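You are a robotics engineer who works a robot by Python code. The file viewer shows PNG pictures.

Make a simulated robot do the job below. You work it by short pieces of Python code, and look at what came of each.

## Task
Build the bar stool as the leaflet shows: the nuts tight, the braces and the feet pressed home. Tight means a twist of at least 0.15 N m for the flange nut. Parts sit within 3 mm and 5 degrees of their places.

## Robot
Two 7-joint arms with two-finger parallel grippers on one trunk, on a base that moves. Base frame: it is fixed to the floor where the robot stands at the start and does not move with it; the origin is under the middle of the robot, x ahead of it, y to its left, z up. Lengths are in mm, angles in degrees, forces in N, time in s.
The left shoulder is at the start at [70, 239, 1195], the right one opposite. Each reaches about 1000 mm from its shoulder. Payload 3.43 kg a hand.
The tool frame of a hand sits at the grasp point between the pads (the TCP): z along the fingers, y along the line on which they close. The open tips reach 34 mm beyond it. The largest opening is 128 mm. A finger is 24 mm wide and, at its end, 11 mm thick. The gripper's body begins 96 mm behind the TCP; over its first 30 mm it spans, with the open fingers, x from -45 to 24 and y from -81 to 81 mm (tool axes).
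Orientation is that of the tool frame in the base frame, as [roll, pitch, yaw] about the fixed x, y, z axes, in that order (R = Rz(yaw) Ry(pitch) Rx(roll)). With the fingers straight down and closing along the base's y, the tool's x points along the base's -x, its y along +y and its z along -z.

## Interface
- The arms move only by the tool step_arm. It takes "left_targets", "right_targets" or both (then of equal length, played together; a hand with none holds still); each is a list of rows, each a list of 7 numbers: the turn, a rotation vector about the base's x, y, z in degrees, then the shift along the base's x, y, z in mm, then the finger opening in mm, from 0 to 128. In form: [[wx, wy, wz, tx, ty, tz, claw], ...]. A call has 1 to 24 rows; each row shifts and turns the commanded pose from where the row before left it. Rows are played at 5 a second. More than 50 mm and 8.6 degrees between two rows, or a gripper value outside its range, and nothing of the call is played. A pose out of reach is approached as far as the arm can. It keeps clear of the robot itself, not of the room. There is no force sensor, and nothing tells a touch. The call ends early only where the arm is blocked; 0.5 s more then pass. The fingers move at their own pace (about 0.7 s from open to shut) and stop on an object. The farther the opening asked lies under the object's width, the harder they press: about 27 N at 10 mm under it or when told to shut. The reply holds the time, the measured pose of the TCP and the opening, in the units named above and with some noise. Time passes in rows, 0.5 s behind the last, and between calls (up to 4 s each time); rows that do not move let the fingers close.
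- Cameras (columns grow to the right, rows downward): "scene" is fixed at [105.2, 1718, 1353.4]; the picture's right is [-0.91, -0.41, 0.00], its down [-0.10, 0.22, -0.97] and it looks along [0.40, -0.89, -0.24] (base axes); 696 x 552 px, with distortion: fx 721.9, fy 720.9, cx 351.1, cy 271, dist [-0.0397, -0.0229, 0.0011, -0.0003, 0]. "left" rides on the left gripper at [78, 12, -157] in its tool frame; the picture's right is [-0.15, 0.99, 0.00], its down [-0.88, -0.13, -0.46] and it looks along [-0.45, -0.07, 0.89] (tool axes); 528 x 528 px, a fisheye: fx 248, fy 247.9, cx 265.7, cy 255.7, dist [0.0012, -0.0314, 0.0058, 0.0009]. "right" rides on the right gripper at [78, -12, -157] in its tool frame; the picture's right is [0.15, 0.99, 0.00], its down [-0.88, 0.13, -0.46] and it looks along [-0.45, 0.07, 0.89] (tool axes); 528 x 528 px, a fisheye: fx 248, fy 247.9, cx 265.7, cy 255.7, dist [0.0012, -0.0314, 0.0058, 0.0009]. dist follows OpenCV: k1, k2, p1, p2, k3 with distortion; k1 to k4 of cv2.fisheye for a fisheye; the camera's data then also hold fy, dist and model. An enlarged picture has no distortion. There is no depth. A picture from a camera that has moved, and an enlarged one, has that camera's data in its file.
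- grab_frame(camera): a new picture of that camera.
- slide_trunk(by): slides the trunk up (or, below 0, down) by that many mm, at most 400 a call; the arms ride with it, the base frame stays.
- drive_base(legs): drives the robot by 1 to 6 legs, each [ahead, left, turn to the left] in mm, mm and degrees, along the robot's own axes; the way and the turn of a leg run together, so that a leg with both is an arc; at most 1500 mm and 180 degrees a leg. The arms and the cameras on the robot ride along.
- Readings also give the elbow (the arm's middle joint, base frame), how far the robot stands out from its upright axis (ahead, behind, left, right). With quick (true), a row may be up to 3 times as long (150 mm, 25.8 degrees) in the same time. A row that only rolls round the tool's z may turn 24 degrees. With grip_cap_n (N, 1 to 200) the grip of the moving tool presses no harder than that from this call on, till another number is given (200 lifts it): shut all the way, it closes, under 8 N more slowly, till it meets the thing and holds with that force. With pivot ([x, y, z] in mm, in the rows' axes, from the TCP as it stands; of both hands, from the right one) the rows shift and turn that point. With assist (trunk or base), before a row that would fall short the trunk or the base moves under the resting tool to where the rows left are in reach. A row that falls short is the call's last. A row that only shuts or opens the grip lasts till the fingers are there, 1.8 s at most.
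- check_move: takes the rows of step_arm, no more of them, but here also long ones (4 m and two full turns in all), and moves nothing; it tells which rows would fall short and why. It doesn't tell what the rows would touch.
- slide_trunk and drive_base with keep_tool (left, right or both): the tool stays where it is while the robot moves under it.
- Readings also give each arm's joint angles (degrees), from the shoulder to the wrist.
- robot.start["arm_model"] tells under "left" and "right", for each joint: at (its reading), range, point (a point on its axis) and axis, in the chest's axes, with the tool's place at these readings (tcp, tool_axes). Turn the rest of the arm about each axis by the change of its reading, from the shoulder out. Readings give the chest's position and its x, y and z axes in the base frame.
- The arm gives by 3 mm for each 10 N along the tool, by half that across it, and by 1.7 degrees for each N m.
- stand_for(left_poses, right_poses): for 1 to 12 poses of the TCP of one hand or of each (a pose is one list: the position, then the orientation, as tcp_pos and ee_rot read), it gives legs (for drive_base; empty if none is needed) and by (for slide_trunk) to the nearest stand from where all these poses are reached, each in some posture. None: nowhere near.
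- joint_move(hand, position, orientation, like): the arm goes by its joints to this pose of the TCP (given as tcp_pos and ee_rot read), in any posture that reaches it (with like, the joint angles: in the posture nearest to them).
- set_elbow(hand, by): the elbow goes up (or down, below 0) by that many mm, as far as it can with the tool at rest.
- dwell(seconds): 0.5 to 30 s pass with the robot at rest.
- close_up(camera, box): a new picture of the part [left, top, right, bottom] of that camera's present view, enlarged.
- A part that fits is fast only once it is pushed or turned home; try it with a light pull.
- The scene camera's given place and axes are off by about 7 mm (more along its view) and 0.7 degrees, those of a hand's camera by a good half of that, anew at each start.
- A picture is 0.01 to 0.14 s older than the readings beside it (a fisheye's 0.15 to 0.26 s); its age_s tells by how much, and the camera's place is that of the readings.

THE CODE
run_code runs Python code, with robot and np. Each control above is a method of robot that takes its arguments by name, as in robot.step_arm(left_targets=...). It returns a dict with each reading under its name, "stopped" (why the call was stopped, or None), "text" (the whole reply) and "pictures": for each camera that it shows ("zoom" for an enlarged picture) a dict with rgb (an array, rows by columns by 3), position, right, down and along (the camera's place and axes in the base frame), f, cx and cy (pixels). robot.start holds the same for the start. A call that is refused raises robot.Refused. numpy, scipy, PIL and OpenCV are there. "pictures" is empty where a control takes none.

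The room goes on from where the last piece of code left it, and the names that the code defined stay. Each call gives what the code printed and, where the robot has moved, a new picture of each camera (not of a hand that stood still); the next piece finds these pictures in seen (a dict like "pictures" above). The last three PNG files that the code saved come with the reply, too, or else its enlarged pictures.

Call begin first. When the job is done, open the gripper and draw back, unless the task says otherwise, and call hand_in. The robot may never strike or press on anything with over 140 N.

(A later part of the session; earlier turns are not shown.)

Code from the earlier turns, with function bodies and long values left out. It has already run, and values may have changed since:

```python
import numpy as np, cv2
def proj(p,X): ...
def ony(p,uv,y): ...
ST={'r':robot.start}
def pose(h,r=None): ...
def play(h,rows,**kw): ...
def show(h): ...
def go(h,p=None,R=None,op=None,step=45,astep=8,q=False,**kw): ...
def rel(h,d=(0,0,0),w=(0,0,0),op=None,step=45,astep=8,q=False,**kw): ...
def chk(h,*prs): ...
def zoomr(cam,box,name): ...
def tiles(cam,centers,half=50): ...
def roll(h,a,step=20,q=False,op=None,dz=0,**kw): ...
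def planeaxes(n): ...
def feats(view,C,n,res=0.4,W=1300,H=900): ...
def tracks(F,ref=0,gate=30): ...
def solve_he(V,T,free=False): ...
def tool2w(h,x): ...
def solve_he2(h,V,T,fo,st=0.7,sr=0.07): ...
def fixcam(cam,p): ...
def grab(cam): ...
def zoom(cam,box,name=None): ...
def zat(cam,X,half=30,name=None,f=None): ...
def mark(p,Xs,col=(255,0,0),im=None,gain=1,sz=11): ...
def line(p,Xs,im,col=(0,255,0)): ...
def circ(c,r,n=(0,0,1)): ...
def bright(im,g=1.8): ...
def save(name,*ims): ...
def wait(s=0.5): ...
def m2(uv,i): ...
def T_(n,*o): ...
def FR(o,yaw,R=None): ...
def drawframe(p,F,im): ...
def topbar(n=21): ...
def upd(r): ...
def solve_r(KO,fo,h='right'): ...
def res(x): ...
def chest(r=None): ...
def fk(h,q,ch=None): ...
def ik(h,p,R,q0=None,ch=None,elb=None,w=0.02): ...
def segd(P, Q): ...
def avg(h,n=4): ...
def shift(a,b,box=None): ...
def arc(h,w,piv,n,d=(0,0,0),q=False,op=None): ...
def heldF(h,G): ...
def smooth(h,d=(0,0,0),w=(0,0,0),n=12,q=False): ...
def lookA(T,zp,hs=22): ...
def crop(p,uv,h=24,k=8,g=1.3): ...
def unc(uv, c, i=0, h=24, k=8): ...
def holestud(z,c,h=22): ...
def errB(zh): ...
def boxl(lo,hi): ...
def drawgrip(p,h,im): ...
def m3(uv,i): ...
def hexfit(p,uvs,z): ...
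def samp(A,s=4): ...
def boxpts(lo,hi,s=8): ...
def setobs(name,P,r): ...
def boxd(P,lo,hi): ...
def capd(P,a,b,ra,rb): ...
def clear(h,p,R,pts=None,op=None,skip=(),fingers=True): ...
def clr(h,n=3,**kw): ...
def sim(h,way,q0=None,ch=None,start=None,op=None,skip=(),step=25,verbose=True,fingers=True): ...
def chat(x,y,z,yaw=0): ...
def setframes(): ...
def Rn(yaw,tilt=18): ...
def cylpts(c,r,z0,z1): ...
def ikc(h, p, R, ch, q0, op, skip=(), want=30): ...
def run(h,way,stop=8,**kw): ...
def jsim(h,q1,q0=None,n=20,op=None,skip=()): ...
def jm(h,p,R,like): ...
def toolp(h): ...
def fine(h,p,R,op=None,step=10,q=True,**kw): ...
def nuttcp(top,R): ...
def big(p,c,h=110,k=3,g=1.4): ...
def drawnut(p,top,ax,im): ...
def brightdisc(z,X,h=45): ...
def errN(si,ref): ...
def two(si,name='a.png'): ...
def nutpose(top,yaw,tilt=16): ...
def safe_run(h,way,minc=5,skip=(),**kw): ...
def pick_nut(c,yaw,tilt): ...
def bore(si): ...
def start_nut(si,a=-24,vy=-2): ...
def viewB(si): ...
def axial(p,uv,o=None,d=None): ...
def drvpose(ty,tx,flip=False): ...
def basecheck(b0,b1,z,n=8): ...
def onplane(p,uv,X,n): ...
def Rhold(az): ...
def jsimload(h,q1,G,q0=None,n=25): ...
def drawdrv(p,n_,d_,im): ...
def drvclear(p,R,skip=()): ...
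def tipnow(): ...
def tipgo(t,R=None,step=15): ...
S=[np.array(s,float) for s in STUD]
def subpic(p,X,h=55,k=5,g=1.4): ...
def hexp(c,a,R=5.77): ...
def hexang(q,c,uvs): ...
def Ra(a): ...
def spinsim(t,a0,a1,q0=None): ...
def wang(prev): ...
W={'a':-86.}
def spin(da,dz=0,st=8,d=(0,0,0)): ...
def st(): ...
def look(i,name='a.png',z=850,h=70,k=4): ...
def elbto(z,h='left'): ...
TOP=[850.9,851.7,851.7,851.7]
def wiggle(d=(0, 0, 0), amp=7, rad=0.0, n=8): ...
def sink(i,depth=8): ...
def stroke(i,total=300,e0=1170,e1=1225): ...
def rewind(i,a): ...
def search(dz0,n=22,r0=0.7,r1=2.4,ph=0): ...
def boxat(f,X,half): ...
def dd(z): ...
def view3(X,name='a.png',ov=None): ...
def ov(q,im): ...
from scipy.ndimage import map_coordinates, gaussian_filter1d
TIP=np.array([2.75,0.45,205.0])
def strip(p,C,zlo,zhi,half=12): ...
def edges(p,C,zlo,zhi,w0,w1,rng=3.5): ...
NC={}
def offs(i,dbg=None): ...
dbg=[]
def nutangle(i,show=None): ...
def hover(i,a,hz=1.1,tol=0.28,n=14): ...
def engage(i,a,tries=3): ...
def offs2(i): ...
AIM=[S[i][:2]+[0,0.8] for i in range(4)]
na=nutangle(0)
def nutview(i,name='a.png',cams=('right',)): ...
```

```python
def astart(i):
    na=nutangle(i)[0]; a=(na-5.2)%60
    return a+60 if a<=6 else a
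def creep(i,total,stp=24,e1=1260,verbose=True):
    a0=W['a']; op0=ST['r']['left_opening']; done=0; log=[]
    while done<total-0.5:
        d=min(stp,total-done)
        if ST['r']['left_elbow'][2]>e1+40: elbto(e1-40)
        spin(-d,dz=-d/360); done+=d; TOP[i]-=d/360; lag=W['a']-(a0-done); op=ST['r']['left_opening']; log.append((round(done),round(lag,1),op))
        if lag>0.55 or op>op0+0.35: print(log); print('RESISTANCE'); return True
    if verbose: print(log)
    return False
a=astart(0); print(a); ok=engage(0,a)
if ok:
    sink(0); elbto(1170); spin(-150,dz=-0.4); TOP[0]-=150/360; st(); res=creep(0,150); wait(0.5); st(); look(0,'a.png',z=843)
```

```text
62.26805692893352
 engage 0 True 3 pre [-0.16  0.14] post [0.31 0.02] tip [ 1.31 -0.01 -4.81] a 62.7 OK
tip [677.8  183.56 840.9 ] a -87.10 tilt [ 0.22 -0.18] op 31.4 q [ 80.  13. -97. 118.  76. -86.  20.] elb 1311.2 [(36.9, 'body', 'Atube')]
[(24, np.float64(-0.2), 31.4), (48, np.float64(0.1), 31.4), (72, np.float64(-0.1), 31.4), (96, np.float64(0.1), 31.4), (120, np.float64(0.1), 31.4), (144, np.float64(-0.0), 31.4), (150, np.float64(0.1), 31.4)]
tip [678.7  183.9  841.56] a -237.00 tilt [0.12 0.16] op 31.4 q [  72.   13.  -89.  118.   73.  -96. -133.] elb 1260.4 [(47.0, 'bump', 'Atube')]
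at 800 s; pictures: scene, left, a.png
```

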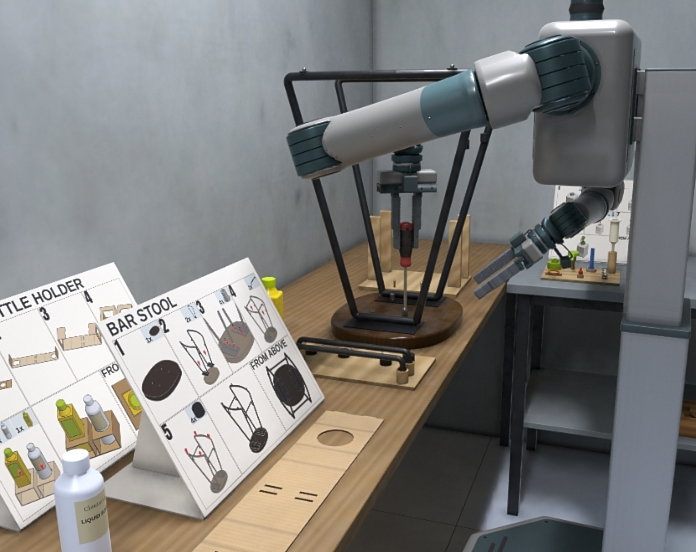

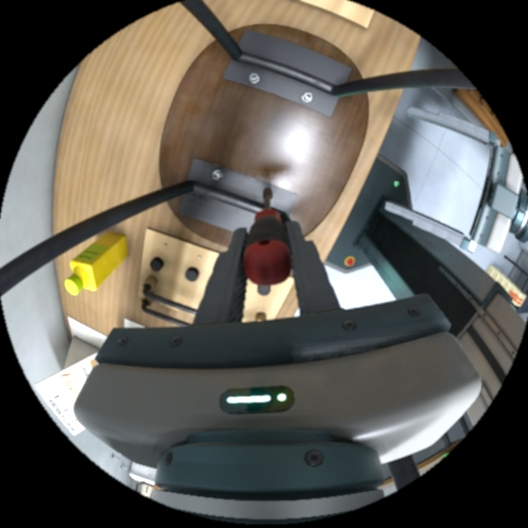

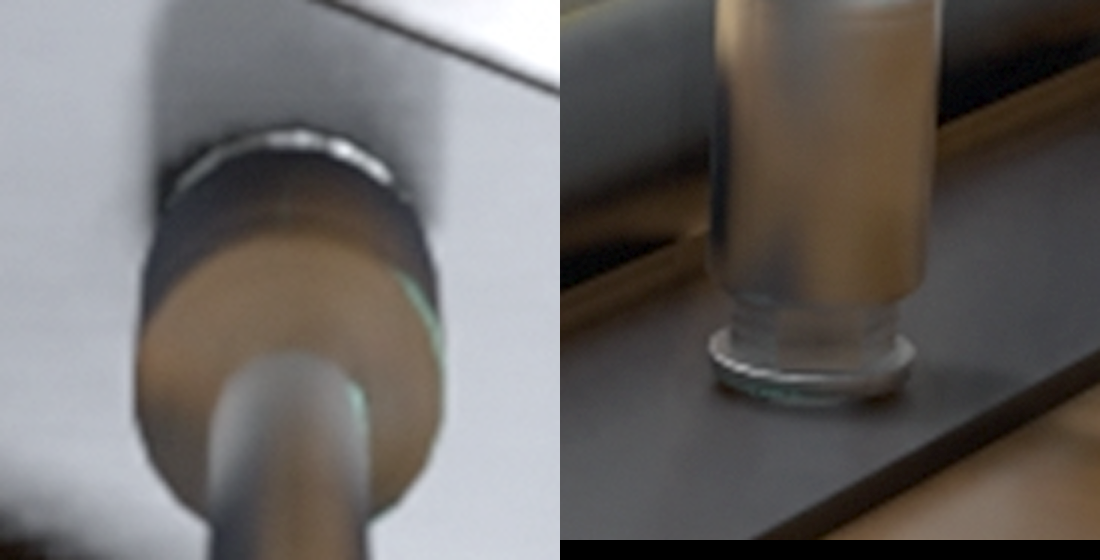

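```python
rewind(0,62); a=astart(0); print(a,TOP); ok=engage(0,a)
if ok:
    sink(0,9); elbto(1200); wait(0.5); st(); res=creep(0,300,stp=12); wait(0.5); st(); look(0,'a.png',z=843)
```

```text
63.26729330149696 [848.4111111111108, 851.7, 851.7, 851.7]
 engage 0 True 6 pre [-0.14 -0.2 ] post [-0.17 -0.7 ] tip [ 0.05 -0.97  0.07] a 63.7 NOT IN
 engage 1 True 9 pre [-0.07 -0.1 ] post [ 0.04 -0.1 ] tip [-0.27 -0.54 -3.58] a 63.7 OK
tip [678.4  182.74 839.24] a 63.70 tilt [0.37 0.19] op 31.4 q [  65.   13.  -80.  118.   69. -104.  164.] elb 1211.4 [(39.2, 'body', 'Atube')]
[(12, np.float64(0.1), 31.4), (24, np.float64(0.3), 31.4), (36, np.float64(-0.1), 31.4), (48, np.float64(-0.2), 31.4), (60, np.float64(0.0), 31.4), (72, np.float64(0.1), 31.4), (84, np.float64(0.2), 31.4), (96, np.float64(0.2), 31.4), (108, np.float64(0.0), 31.4), (120, np.float64(0.3), 31.4), (132, np.float64(0.2), 31.4), (144, np.float64(0.3), 31.4), (156, np.float64(-0.1), 31.4), (168, np.float64(0.0), 31.4), (180, np.float64(-0.1), 31.4), (192, np.float64(0.1), 31.4), (204, np.float64(0.0), 31.4), (216, np.float64(-0.1), 31.4), (228, np.float64(-0.0), 31.4), (240, np.float64(-0.1), 31.4), (252, np.float64(-0.1), 31.4), (264, np.float64(0.0), 31.4), (276, np.float64(0.1), 31.4), (288, np.float64(0.1), 31.4), (300, np.float64(-0.2), 31.4)]
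tip [678.29 182.96 839.16] a -236.40 tilt [-0.33 -0.42] op 31.4 q [  72.   14.  -88.  118.   73.  -96. -133.] elb 1255.2 [(47.7, 'bump', 'Atube')]
at 861 s; pictures: scene, a.png
```

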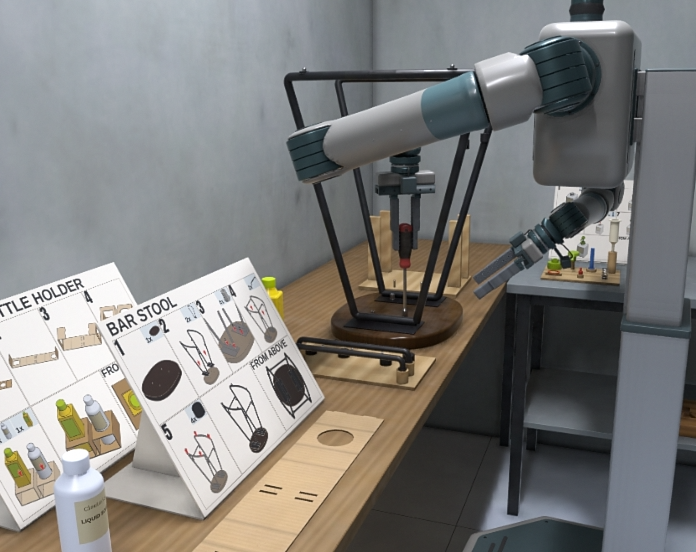

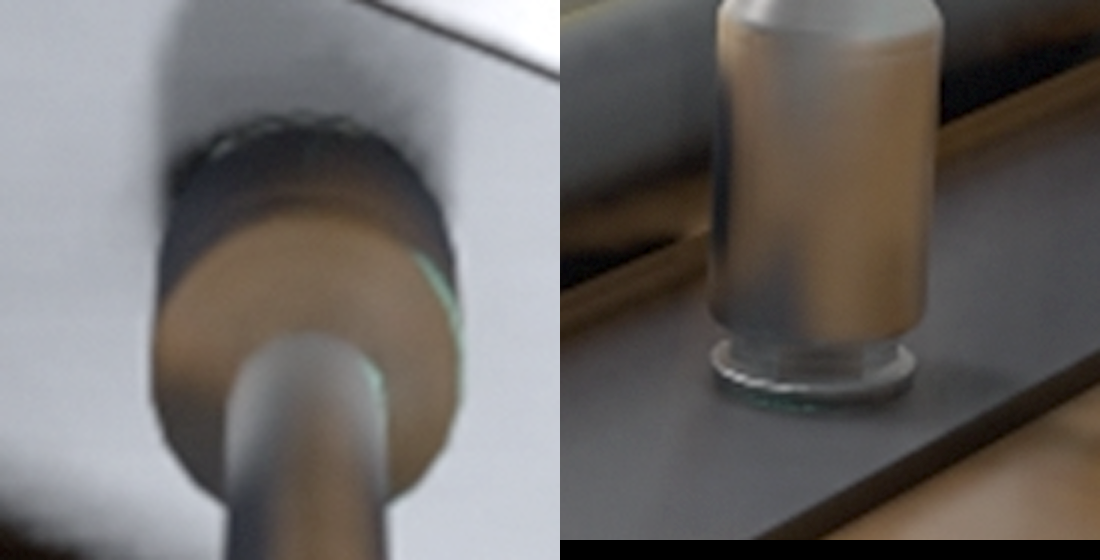

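```python
res=creep(0,30,stp=10); wait(0.5); st(); look(0,'a.png',z=843)
if not res:
    rewind(0,33); a=astart(0); print(a,TOP); nutview(0,'b.png')
```

```text
[(10, np.float64(0.1), 31.4), (20, np.float64(0.2), 31.4), (30, np.float64(0.2), 31.4)]
tip [679.1  183.49 839.3 ] a -266.30 tilt [-0.7  -0.37] op 31.4 q [  74.   14.  -91.  118.   75.  -92. -163.] elb 1271.1 [(40.2, 'body', 'Atube')]
30.767481748101563 [847.4944444444448, 851.7, 851.7, 851.7]
at 876 s; pictures: scene, left, a.png, b.png
```

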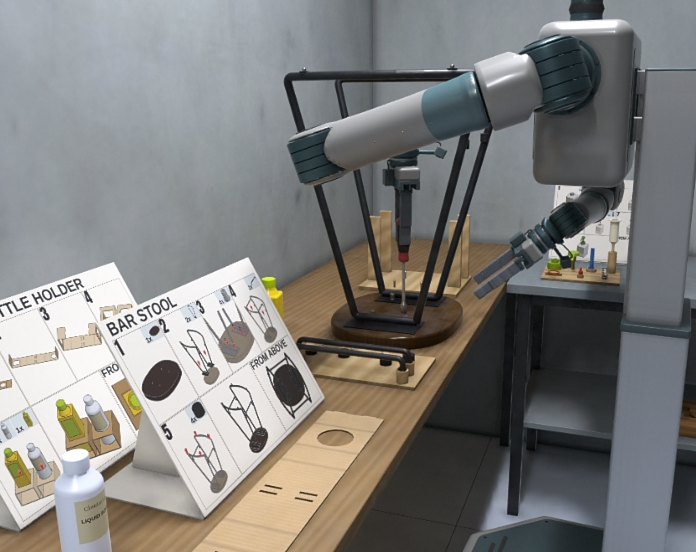

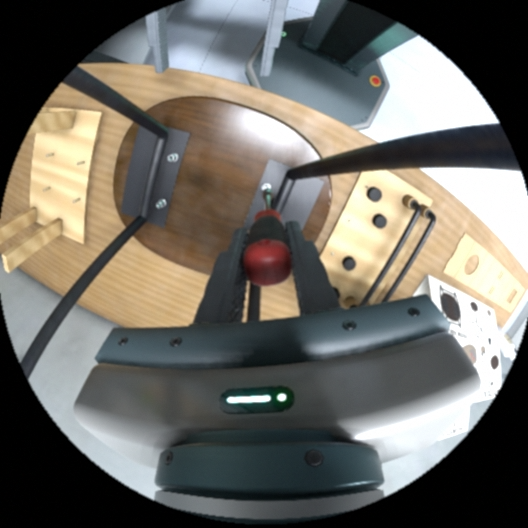

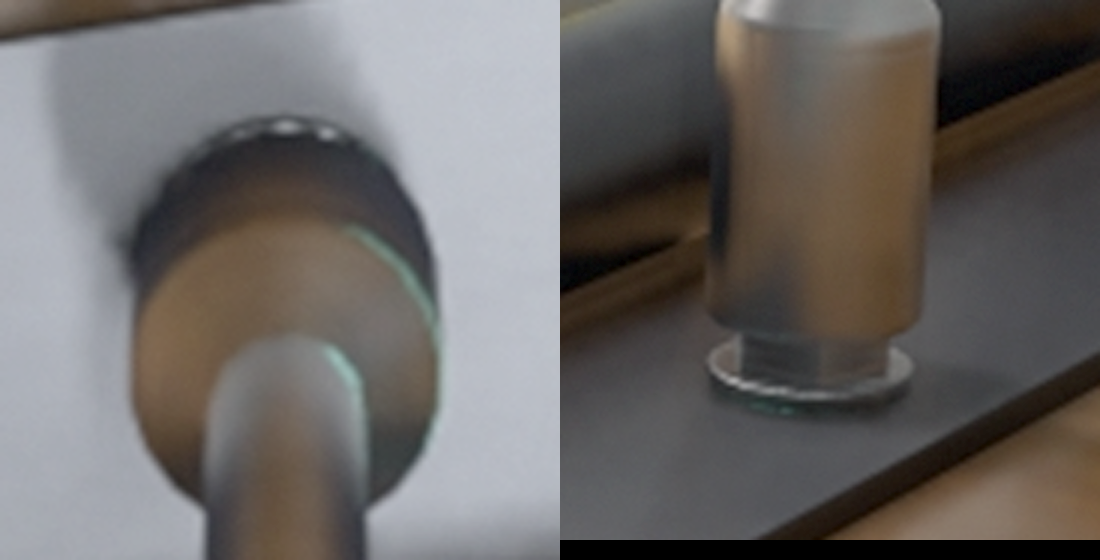

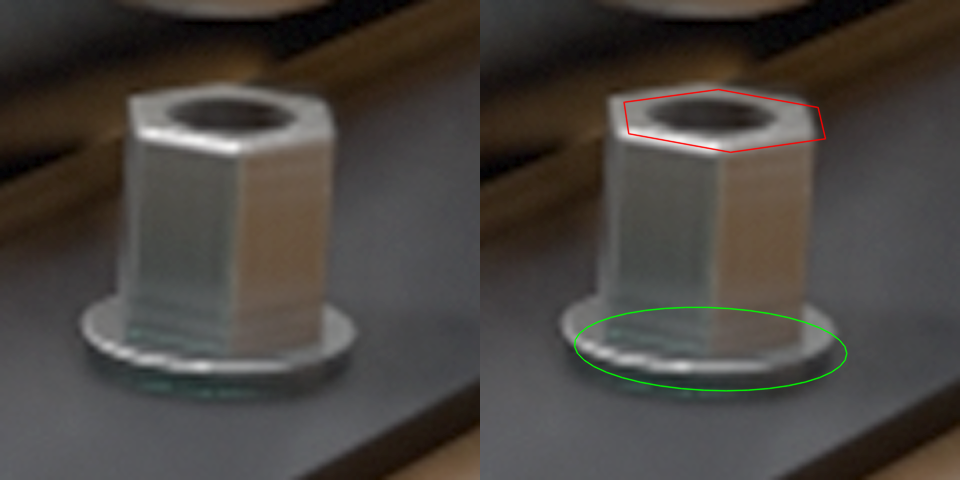

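```python
ok=engage(0,32)
if ok:
    sink(0,9); elbto(1200); wait(0.5); st(); res=creep(0,200,stp=10); wait(0.5); st(); look(0,'a.png',z=843)
```

```text
engage 0 True 12 pre [-0.23 -0.09] post [ 0.07 -0.19] tip [ 0.34 -0.09 -3.71] a 32.1 OK
tip [678.89 183.11 838.47] a 31.90 tilt [0.22 0.12] op 31.4 q [  65.   13.  -81.  118.   69. -104.  133.] elb 1209.2 [(46.6, 'body', 'Atube')]
[(10, np.float64(0.4), 31.4), (20, np.float64(0.3), 31.4), (30, np.float64(-0.1), 31.4), (40, np.float64(0.2), 31.4), (50, np.float64(0.3), 31.4), (60, np.float64(0.3), 31.4), (70, np.float64(0.0), 31.4), (80, np.float64(0.1), 31.4), (90, np.float64(0.1), 31.4), (100, np.float64(0.2), 31.4), (110, np.float64(0.2), 31.4), (120, np.float64(0.2), 31.4), (130, np.float64(0.0), 31.4), (140, np.float64(0.1), 31.4), (150, np.float64(-0.0), 31.4), (160, np.float64(0.0), 31.4), (170, np.float64(0.2), 31.4), (180, np.float64(0.4), 31.4), (190, np.float64(-0.0), 31.4), (200, np.float64(0.0), 31.4)]
tip [679.09 183.27 838.49] a -168.10 tilt [ 0.11 -0.12] op 31.4 q [ 74.  13. -92. 118.  74. -92. -63.] elb 1277.3 [(46.9, 'bump', 'Atube')]
at 913 s; pictures: scene, left, a.png
```

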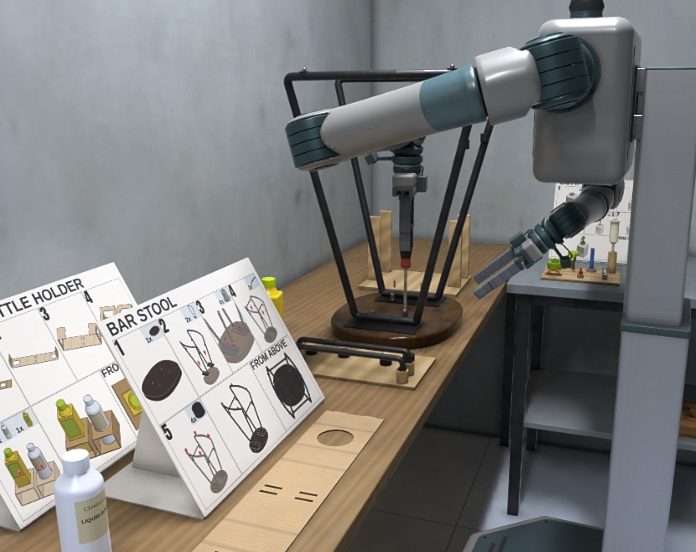

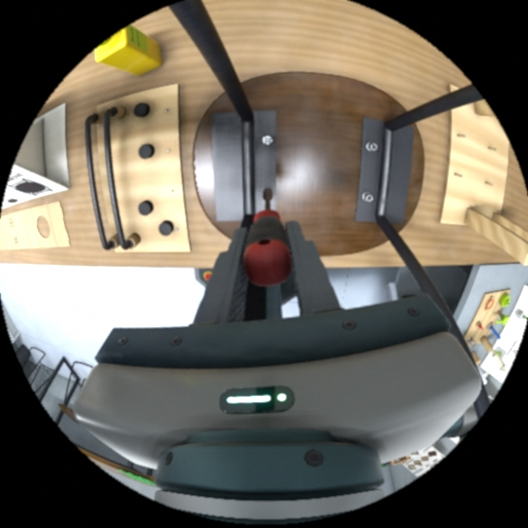

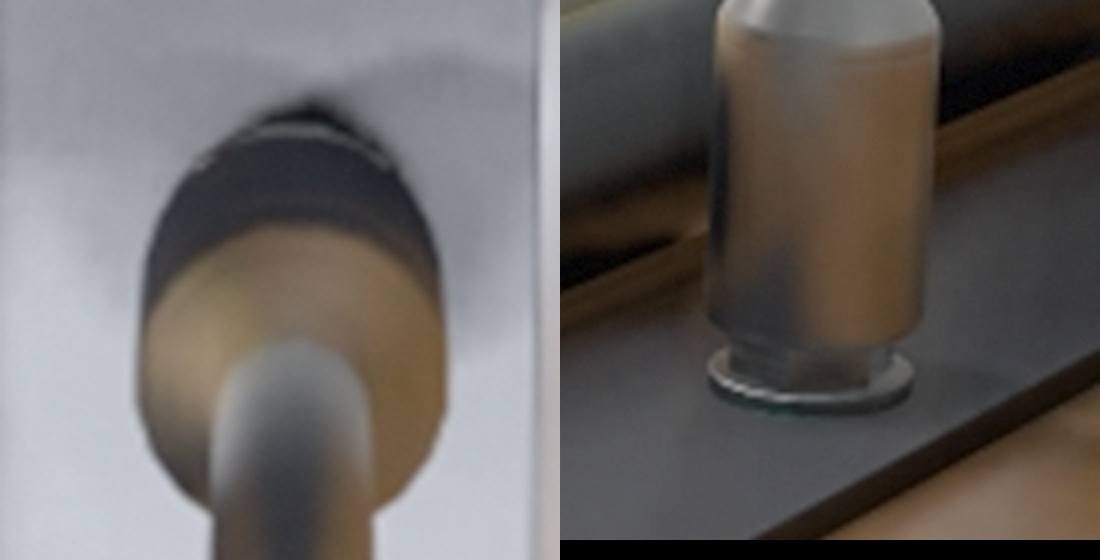

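```python
def flz(i,ims=None):
    z=zat('right',[S[i][0],S[i][1],840],33); q=subpic(z,[S[i][0],S[i][1],837],50,4,g=1.8)
    if ims is not None: ims.append(q['rgb'][::-1,::-1])
    return q
ims=[]; flz(0,ims)
res=creep(0,50,stp=10); wait(0.5); flz(0,ims)
if not res: res=creep(0,50,stp=10); wait(0.5); flz(0,ims)
st(); save('a.png',*ims)
```

```text
[(10, np.float64(0.2), 31.4), (20, np.float64(0.3), 31.4), (30, np.float64(0.1), 31.4), (40, np.float64(0.4), 31.4), (50, np.float64(0.2), 31.4)]
[(10, np.float64(0.2), 31.4), (20, np.float64(0.3), 31.4), (30, np.float64(0.2), 31.4), (40, np.float64(0.5), 31.4), (50, np.float64(0.5), 31.4)]
tip [678.82 182.4  838.52] a -267.60 tilt [-0.25 -0.26] op 31.4 q [  73.   14.  -91.  118.   73.  -93. -164.] elb 1270.1 [(38.3, 'body', 'Atube')]
at 925 s; pictures: scene, left, a.png
```

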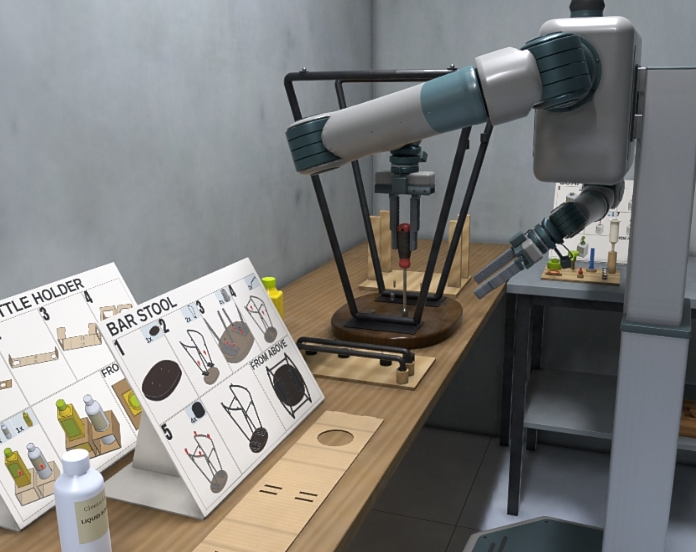

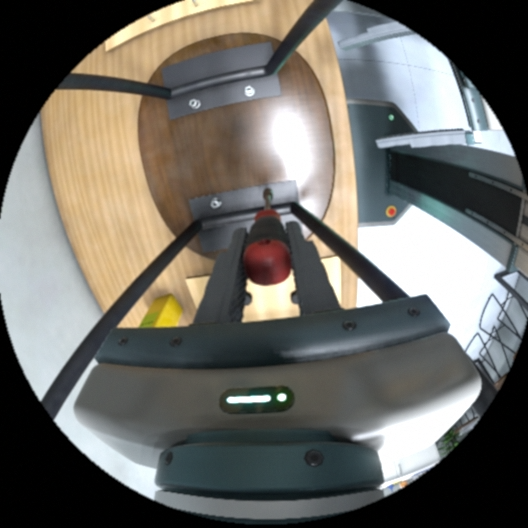

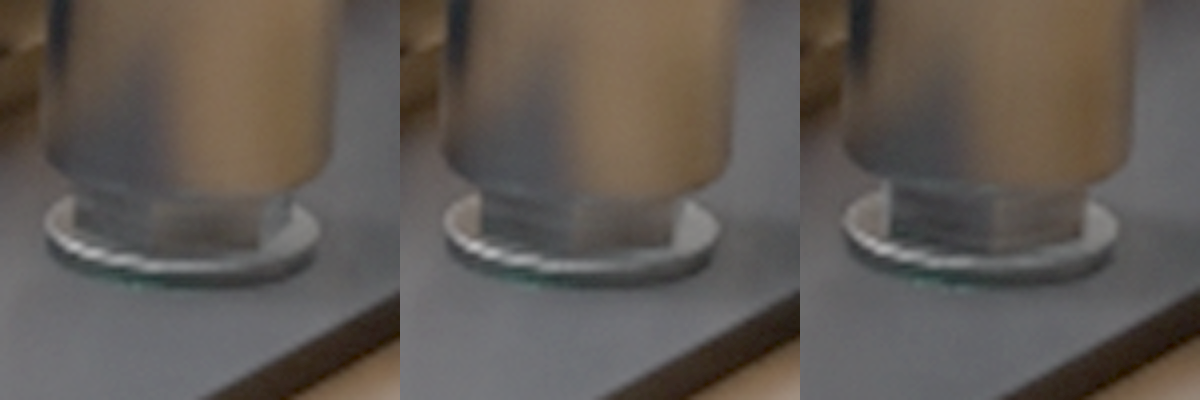

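```python
def lagrun(steps):
    out=[]
    for d in steps:
        rel('left',w=(0,0,d),q=True); CA['a']+=d; W['a']=wang(W['a']); out.append(W['a']-CA['a'])
    return np.array(out)
CA={'a':W['a']}
l1=lagrun([-0.6]*6); print('loaded',l1,l1.mean(),ST['r']['left_opening'])
l2=lagrun([0.6]*10); print('backing off',l2,ST['r']['left_opening']); st(); ims=[]; flz(0,ims); save('a.png',*ims)
```

```text
loaded [ 0.1  0.3 -0.2 -0.  -0.   0.2] 0.0665793992073039 31.4
backing off [-0.4 -0.6 -0.6 -0.7 -0.9 -0.5 -0.6 -0.7 -0.4 -0.5] 31.4
tip [678.91 183.58 837.91] a -265.70 tilt [-0.29 -0.05] op 31.4 q [  73.   14.  -90.  117.   73.  -93. -162.] elb 1266.7 [(39.1, 'body', 'Atube')]
at 935 s; pictures: scene, a.png
```

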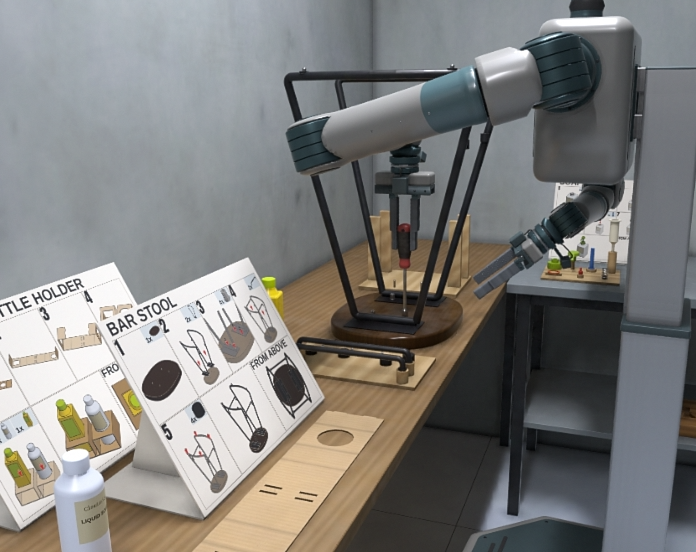

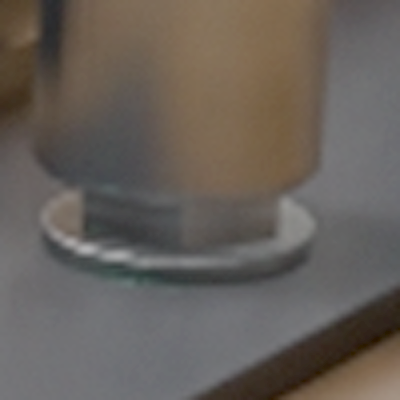

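```python
l3=lagrun([-1.0]*7); print('on',l3)
l4=lagrun([1.5,1.0]); print('off',l4)
elbto(1250); rel('left',(0,0,18),step=4,q=True); wait(0.5); st()
l5=lagrun([1,-0.6,-0.6,-0.6,0.6,0.6]); print('free',l5,l5.mean())
print(nutangle(0),TOP); nutview(0,'a.png')
```

```text
on [-0.4 -0.3 -0.2 -0.4 -0.1  0.1  0.2]
off [-0.4 -0.5]
tip [681.52 185.74 855.89] a -270.20 tilt [0.15 0.27] op 31.4 q [  75.   14.  -90.  118.   75.  -94. -166.] elb 1282.4 [(42.5, 'body', 'Atube')]
free [-0.7 -0.3 -0.2 -0.4 -0.7 -0.7] -0.4996363887792559
(np.float64(31.96686312429196), np.float64(-30.0), np.float64(10.2)) [846.6611111111099, 851.7, 851.7, 851.7]
at 946 s; pictures: scene, left, a.png
```

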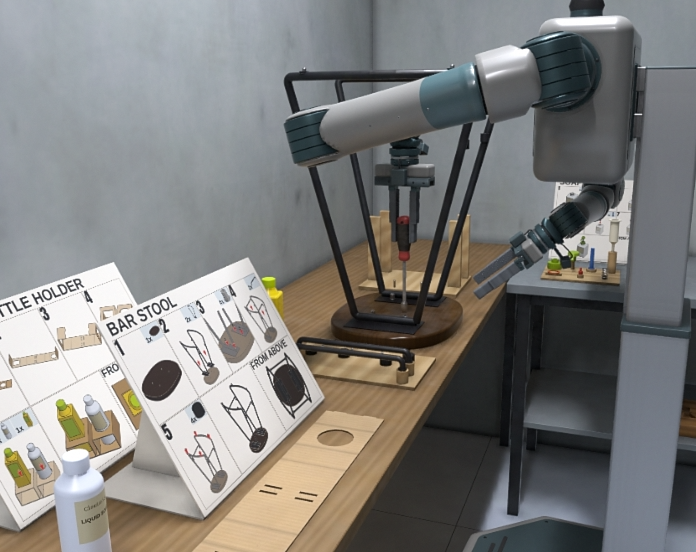

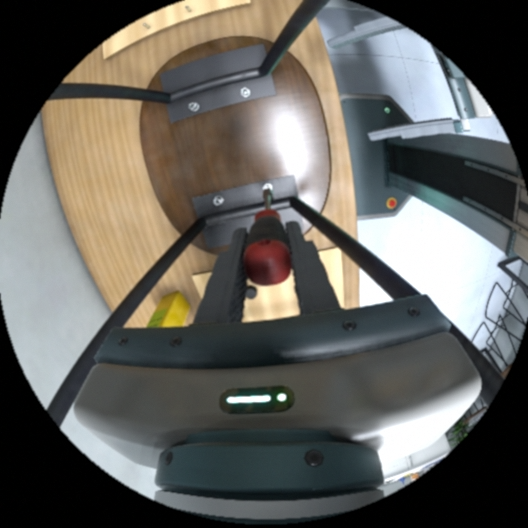

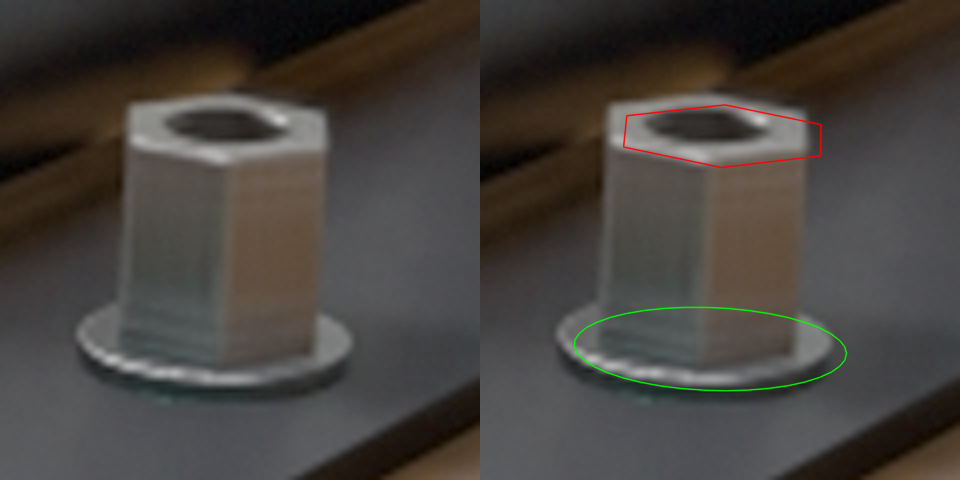

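```python
TOP[0]=847.0
elbto(1240); rel('left',(0,0,8),q=True); spin(180); elbto(1230); st()
Rn=Ra(W['a']); q,w=sim('left',[(np.r_[S[1][:2],864]-Rn@TIP,Rn)])
q,w=spinsim(np.r_[S[1][:2],860],W['a'],62,q)
q,w=spinsim(np.r_[S[1][:2],838],62,-268,q)
```

```text
tip [679.17 188.06 864.14] a -89.80 tilt [-0.2  -0.02] op 31.4 q [  69.   13.  -81.  119.   73. -103.   13.] elb 1234.9 [(44.8, 'body', 'Atube')]
[ 758.53  185.87 1069.  ] err 0.0 (48.2, 'body', 'Atube') q [  71.   14.  -80.  106.   73. -100.   -1.] elb [ 722.  518. 1255.]
[ 759.75  185.95 1065.  ] err 0.0 (45.0, 'body', 'Atube') q [  68.   13.  -77.  105.   71. -102.   23.] elb [ 717.  516. 1240.]
[ 760.82  186.54 1065.  ] err 0.0 (43.2, 'body', 'Atube') q [  66.   13.  -74.  105.   70. -105.   48.] elb [ 712.  512. 1226.]
[ 761.54  187.53 1065.  ] err 0.0 (45.1, 'body', 'Atube') q [  64.   12.  -71.  105.   68. -108.   72.] elb [ 706.  508. 1210.]
[ 761.76  188.73 1065.  ] err 0.0 (53.4, 'bump', 'Atube') q [  61.   11.  -68.  105.   65. -111.   95.] elb [ 698.  503. 1194.]
[ 761.45  189.91 1065.  ] err 0.0 (63.4, 'tip1', 'Atube') q [  58.   10.  -64.  105.   62. -114.  119.] elb [ 689.  496. 1175.]
[ 760.66  190.84 1065.  ] err 0.0 (52.9, 'bump', 'Atube') q [  58.   10.  -63.  106.   62. -115.  144.] elb [ 688.  495. 1173.]
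[ 761.5   189.81 1043.  ] err 0.0 (51.3, 'bump', 'Atube') q [  59.   12.  -69.  105.   63. -109.  117.] elb [ 692.  506. 1183.]
[ 761.76  188.51 1043.  ] err 0.0 (53.2, 'bump', 'Atube') q [  62.   13.  -73.  104.   66. -106.   91.] elb [ 701.  512. 1201.]
[ 761.39  187.24 1043.  ] err 0.0 (46.2, 'body', 'Atube') q [  65.   13.  -76.  104.   68. -103.   65.] elb [ 708.  515. 1218.]
[ 760.48  186.28 1043.  ] err 0.0 (37.6, 'body', 'Atube') q [  68.   14.  -80.  104.   70. -100.   39.] elb [ 714.  518. 1234.]
[ 759.23  185.85 1043.  ] err 0.0 (39.8, 'body', 'Atube') q [ 70.  14. -82. 105.  72. -97.  13.] elb [ 719.  520. 1248.]
[ 757.92  186.05 1043.  ] err 0.0 (40.0, 'body', 'Atube') q [ 72.  14. -85. 105.  73. -94. -14.] elb [ 723.  522. 1262.]
[ 756.85  186.83 1043.  ] err 0.0 (23.9, 'cam', 'Atube') q [ 74.  14. -88. 105.  75. -92. -40.] elb [ 727.  524. 1275.]
[ 756.26  188.01 1043.  ] err 0.0 (22.1, 'cam', 'Atube') q [ 76.  15. -90. 105.  76. -90. -67.] elb [ 730.  525. 1287.]
[ 756.28  189.34 1043.  ] err 0.0 (32.8, 'cam', 'Atube') q [ 78.  15. -92. 105.  77. -88. -94.] elb [ 732.  526. 1298.]
[ 756.91  190.5  1043.  ] err 0.0 (41.5, 'body', 'Atube') q [  79.   15.  -94.  105.   78.  -86. -121.] elb [ 734.  527. 1308.]
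[ 758.01  191.24 1043.  ] err 0.0 (38.7, 'body', 'Atube') q [  81.   15.  -96.  105.   79.  -84. -149.] elb [ 736.  527. 1318.]
[ 759.33  191.39 1043.  ] err 4.6 (-8.6, 'fore', 'Atube') q [  99.    9. -118.  106.   90.  -62. -172.] elb [ 744.  490. 1437.]
at 954 s; pictures: scene, left
```

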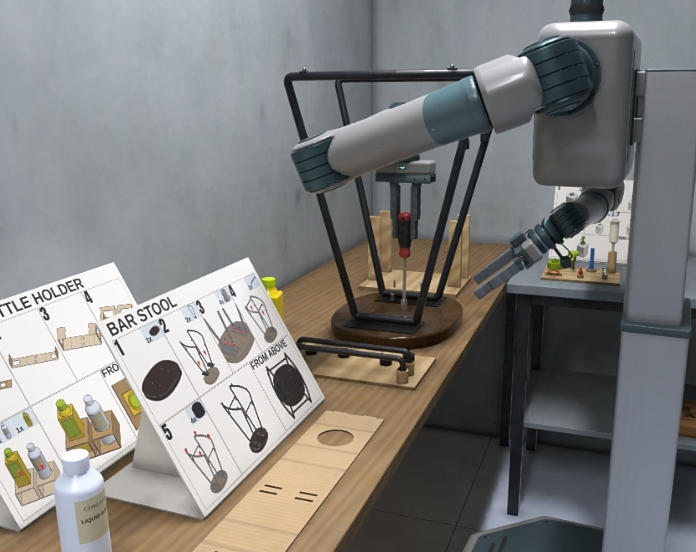

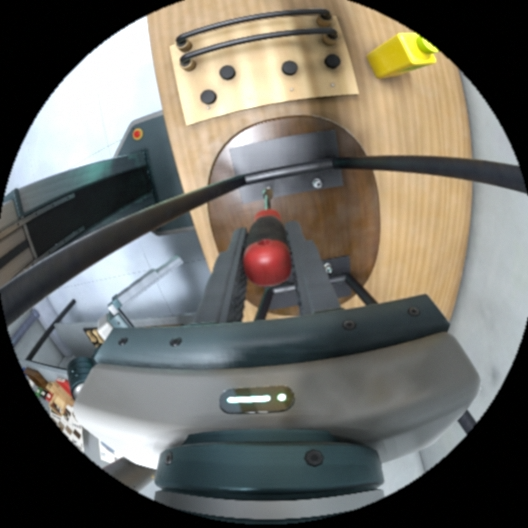

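```python
_spin=spin
def spin(da,**kw):
    q7=ST['r']['left_joint angles'][6]+da
    assert -166<q7<169.5, ('q7',q7)
    r=_spin(da,**kw); c=clr('left',1)[0]
    assert c[0]>12 and not r.get('stopped'), c
    return r
tipgo(np.r_[AIM[1],864],step=25); wait(0.5); st()
a=astart(1); print(a,nutangle(1)); spin(a-W['a']); wait(0.5); st()
dbg=[]; print(offs(1,dbg)); save('b.png',np.vstack(dbg))
ok=engage(1,a); look(1,'a.png',z=845);
```

```text
tip [758.8  188.8  864.76] a -89.80 tilt [-0.15  0.  ] op 31.4 q [ 73.  14. -82. 106.  75. -98.   1.] elb 1267.9 [(47.9, 'body', 'Atube')]
61.45856620450145 (np.float64(6.658566204501454), np.float64(9.5), np.float64(10.999999999999996))
tip [758.76 190.   863.99] a 61.20 tilt [-0.12  0.17] op 31.4 q [  71.   14.  -79.  106.   73. -101.  151.] elb 1249.3 [(54.0, 'bump', 'Atube')]
(array([-0.63,  1.36]), array([758.76, 190.  , 863.99]), array([-2.  , 15.  , -0.5 , 11.  ,  0.5 , 15.2 ,  0.45, 10.9 ]))
 engage 0 True 10 pre [0. 0.] post [0.01 0.12] tip [ 0.43  0.06 -2.26] a 61.8 OK
at 973 s; pictures: scene, left, b.png, a.png
```

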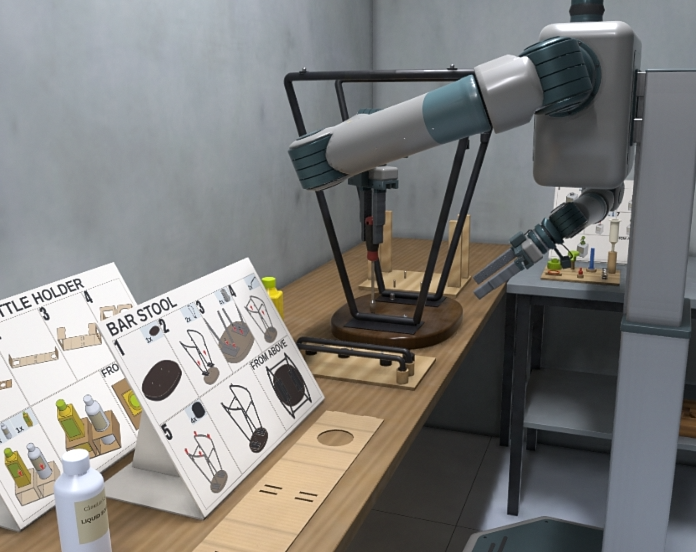

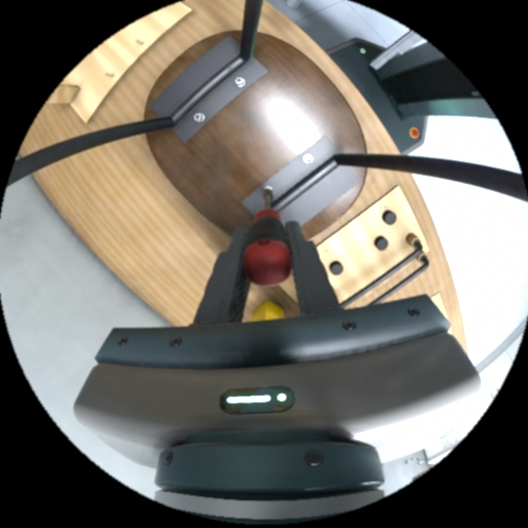

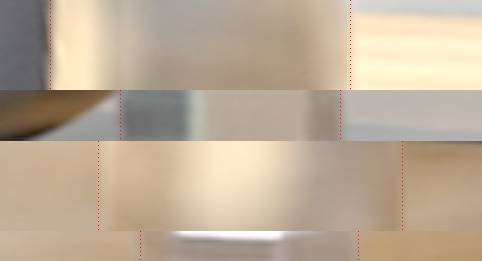

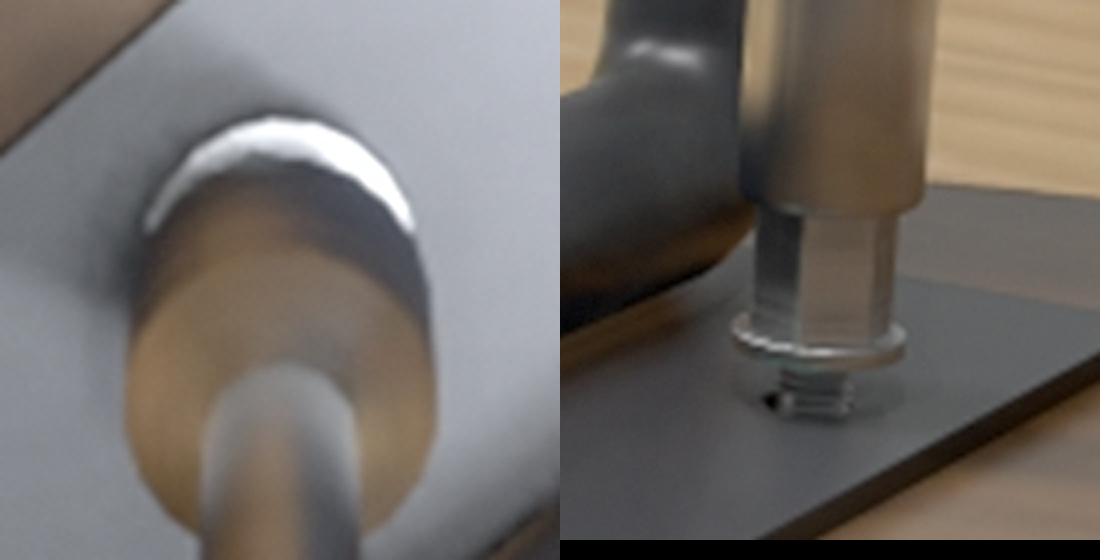

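```python
def sideview(i,ims):
    t,R=tipnow(); z=zat('right',[S[i][0],S[i][1],846],33); q=subpic(z,[S[i][0],S[i][1],846],70,3); im=q['rgb'].copy()
    line(q,circ(t,7.5),im); line(q,circ([S[i][0],S[i][1],TOP[i]-11.6],7),im,(255,0,0)); ims.append(im[::-1,::-1]); print(t-np.r_[S[i][:2],TOP[i]])
ims=[]; sideview(1,ims); rel('left',(0,0,-2),q=True); wait(0.5); sideview(1,ims); st(); save('a.png',*ims)
```

```text
[ 0.43  0.06 -2.26]
[ 0.15  0.93 -5.18]
tip [759.12 189.55 846.52] a 61.80 tilt [0.41 0.11] op 31.4 q [  69.   14.  -80.  106.   71. -100.  151.] elb 1240.3 [(51.9, 'bump', 'Atube')]
at 974 s; pictures: scene, left, a.png
```

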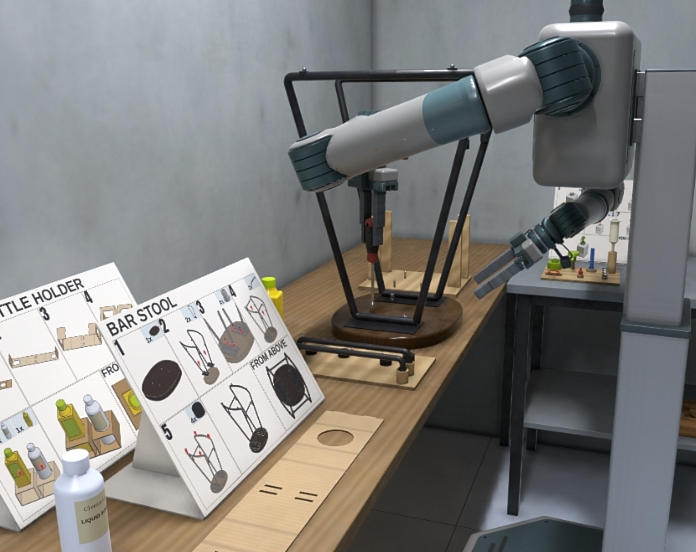

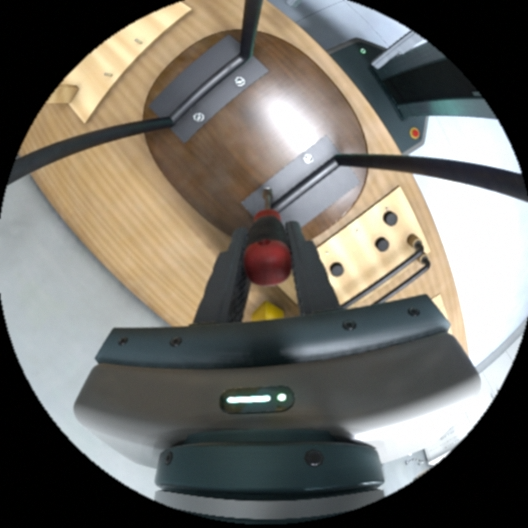

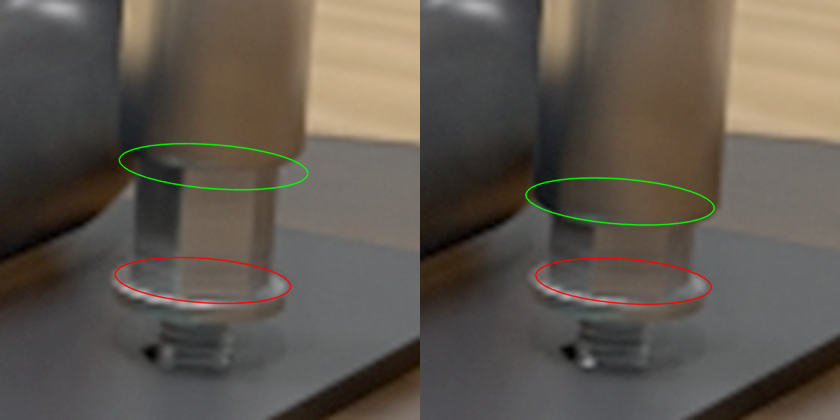

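```python
TURN=[1831,0,0,0]
def sink(i,depth=8):
    t,R=tipnow(); rel('left',(0,0,TOP[i]-depth-t[2]),step=2,q=True); wait(0.5); t,R=tipnow()
    return t[2]<TOP[i]-depth+2.5
def engage(i,a,tries=4):
    for n in range(tries):
        okh,k,o=hover(i,a,hz=1.3)
        rel('left',(0,0,-5.5),step=6,q=True); wait(0.5); o2,t,info=offs(i); ok=t[2]<TOP[i]-2.2
        if not ok and np.hypot(*o2)<0.45:
            rel('left',(0,0,-1),q=True); wait(0.5); o2,t,info=offs(i); ok=t[2]<TOP[i]-2.6
        print(' engage',n,okh,k,'pre',o,'post',o2,'z %.1f'%(t[2]-TOP[i]),'a %.1f'%W['a'],'OK' if ok else 'NOT IN')
        if ok: return True
    return False
def stroke(i,total=300,e0=1170,e1=1225):
    elbto(e0); a0=W['a']; lags=[]
    for k in (1,2):
        if k==2 and ST['r']['left_elbow'][2]>e1+15: elbto(e1)
        spin(-total/2,dz=-total/720); lags.append(round(W['a']-(a0-total/2*k),1))
    TOP[i]-=total/360; TURN[i]+=total; wait(0.5); print('stroke',TURN[i],'lag',lags,end=' '); st()
def cycle(i,n,a):
    for k in range(n):
        if not sink(i): print('NOT SUNK'); return False
        stroke(i,round(W['a']-(a-300.5))); rewind(i,a); na=nutangle(i); print(' nut',np.round(na,1))
        if not engage(i,a): return False
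    return True
ok=cycle(1,2,62); ims=[]; sideview(1,ims); save('a.png',*ims)
```

```text
stroke 300 lag [np.float64(-0.1), np.float64(0.3)] tip [758.94 189.86 843.59] a -237.90 tilt [ 0.54 -0.24] op 31.4 q [  80.   15.  -94.  107.   78.  -87. -145.] elb 1310.0 [(43.7, 'body', 'Atube')]
 nut [ 4.2  7.  11.3]
 engage 0 True 2 pre [-0.13  0.05] post [0.04 0.02] z -6.0 a 61.7 OK
stroke 600 lag [np.float64(0.2), np.float64(0.6)] tip [759.08 188.95 844.32] a -237.70 tilt [-0.41 -0.15] op 31.4 q [  80.   15.  -93.  106.   79.  -87. -146.] elb 1310.9 [(41.1, 'body', 'Atube')]
 nut [ 4.2  7.  11.3]
 engage 0 True 2 pre [-0.09 -0.05] post [-0.18 -0.09] z -4.0 a 62.3 OK
[-0.6  -0.88 -4.  ]
at 1035 s; pictures: scene, a.png
```

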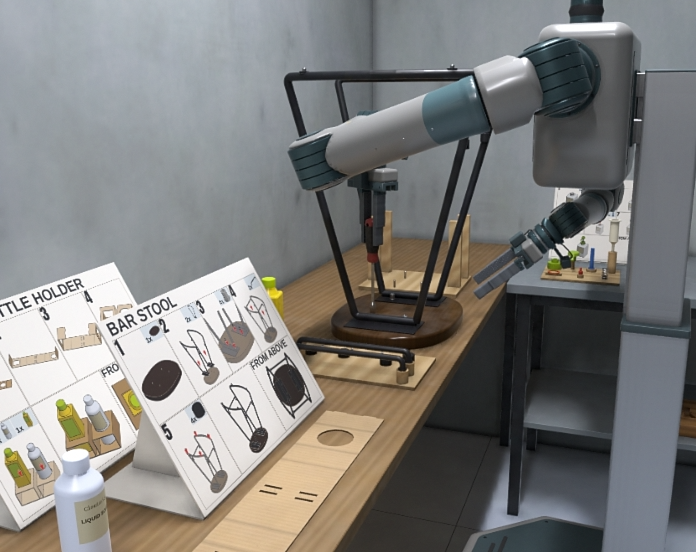

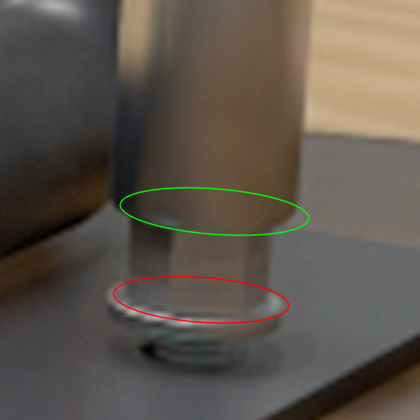

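```python
def cycle(i,n,a):
    for k in range(n):
        if not sink(i): print('NOT SUNK'); return False
        stroke(i,round(W['a']-(a-302))); rewind(i,a); na=nutangle(i); print(' nut',np.round(na,1))
        if not engage(i,a): return False
    return True
ok=cycle(1,3,63); ims=[]; sideview(1,ims); save('a.png',*ims); print(TOP,TURN)
```

```text
stroke 901 lag [np.float64(-0.3), np.float64(-0.0)] tip [758.89 189.02 842.  ] a -238.70 tilt [-0.4  -0.27] op 31.4 q [  78.   15.  -92.  106.   78.  -88. -147.] elb 1301.0 [(40.3, 'body', 'Atube')]
 nut [ 2.7  5.5 11.1]
 engage 0 True 2 pre [0.03 0.18] post [-0.06 -0.37] z -4.6 a 63.3 OK
stroke 1203 lag [np.float64(0.0), np.float64(-0.1)] tip [759.1  188.37 842.44] a -238.80 tilt [-0.08 -0.13] op 31.4 q [  78.   15.  -92.  106.   78.  -88. -147.] elb 1300.7 [(42.2, 'body', 'Atube')]
 nut [ 2.7  5.5 11.1]
 engage 0 False 13 pre [ 0.09 -0.74] post [0.03 0.18] z -4.3 a 63.1 OK
stroke 1505 lag [np.float64(0.2), np.float64(0.2)] tip [759.56 187.69 840.83] a -238.60 tilt [ 0.23 -0.37] op 31.4 q [  78.   15.  -92.  107.   78.  -88. -147.] elb 1297.7 [(41.8, 'body', 'Atube')]
 nut [ 2.2  5.  11.2]
 engage 0 True 1 pre [0. 0.] post [ 0.17 -0.14] z -3.5 a 63.1 OK
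[ 0.42  0.42 -3.47]
[847.0, 847.5194444444445, 851.7, 851.7] [1831, 1505, 0, 0]
at 1132 s; pictures: scene, a.png
```

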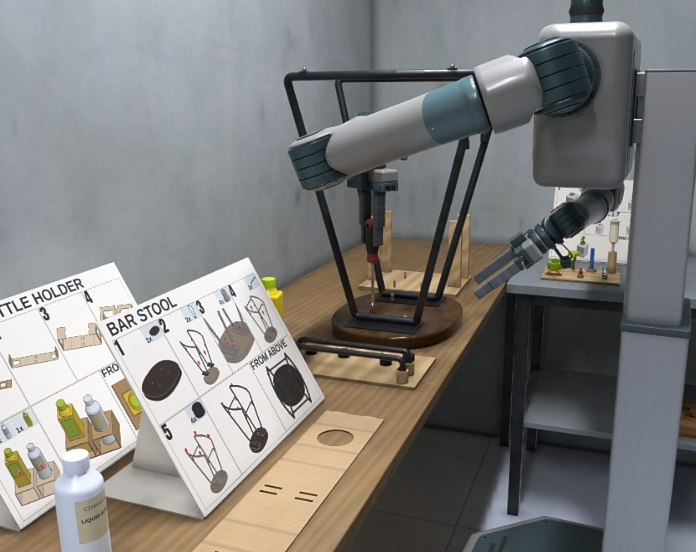

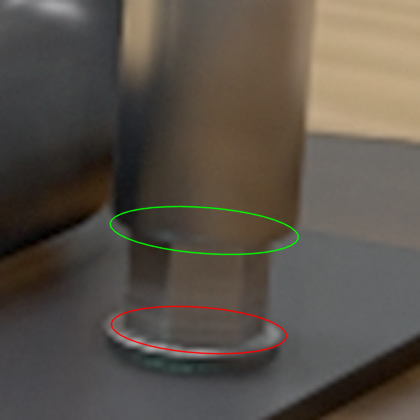

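```python
def tighten(i,base=None,stp=12,qmin=-160):
    CA['a']=W['a']
    b=lagrun([0.5,-0.5,0.5,-0.5]); base=np.mean(np.r_[0,b]); op0=ST['r']['left_opening']; log=[]; res=False
    while ST['r']['left_joint angles'][6]-stp>qmin:
        if ST['r']['left_elbow'][2]>1290: elbto(1225)
        spin(-stp,dz=-stp/720); CA['a']-=stp; TURN[i]+=stp; TOP[i]=max(847.0,TOP[i]-stp/360); log.append(W['a']-CA['a']-base)
        if (len(log)>2 and np.mean(log[-3:])>0.55) or log[-1]>0.9 or ST['r']['left_opening']>op0+0.4: res=True; break
    print('base %.2f'%base,'turn',TURN[i],np.round(log,1),ST['r']['left_opening'],'SEATED' if res else 'more'); CA['base']=base
    return res
print(sink(1,8.5)); elbto(1190); res=tighten(1); wait(0.5); st(); ims=[]; flz(1,ims); save('a.png',*ims)
```

```text
True
base 0.10 turn 1817 [-0.3 -0.1 -0.   0.   0.   0.2  0.   0.1  0.  -0.1 -0.1 -0.1 -0.   0.2 -0.1  0.2  0.3 -0.   0.1 -0.1  0.3  0.1 -0.   0.3  0.7  0.4] 31.4 more
tip [758.81 188.95 839.09] a -248.60 tilt [ 0.   -0.34] op 31.4 q [  72.   15.  -84.  106.   73.  -95. -159.] elb 1256.5 [(40.2, 'body', 'Atube')]
at 1166 s; pictures: scene, left, a.png
```

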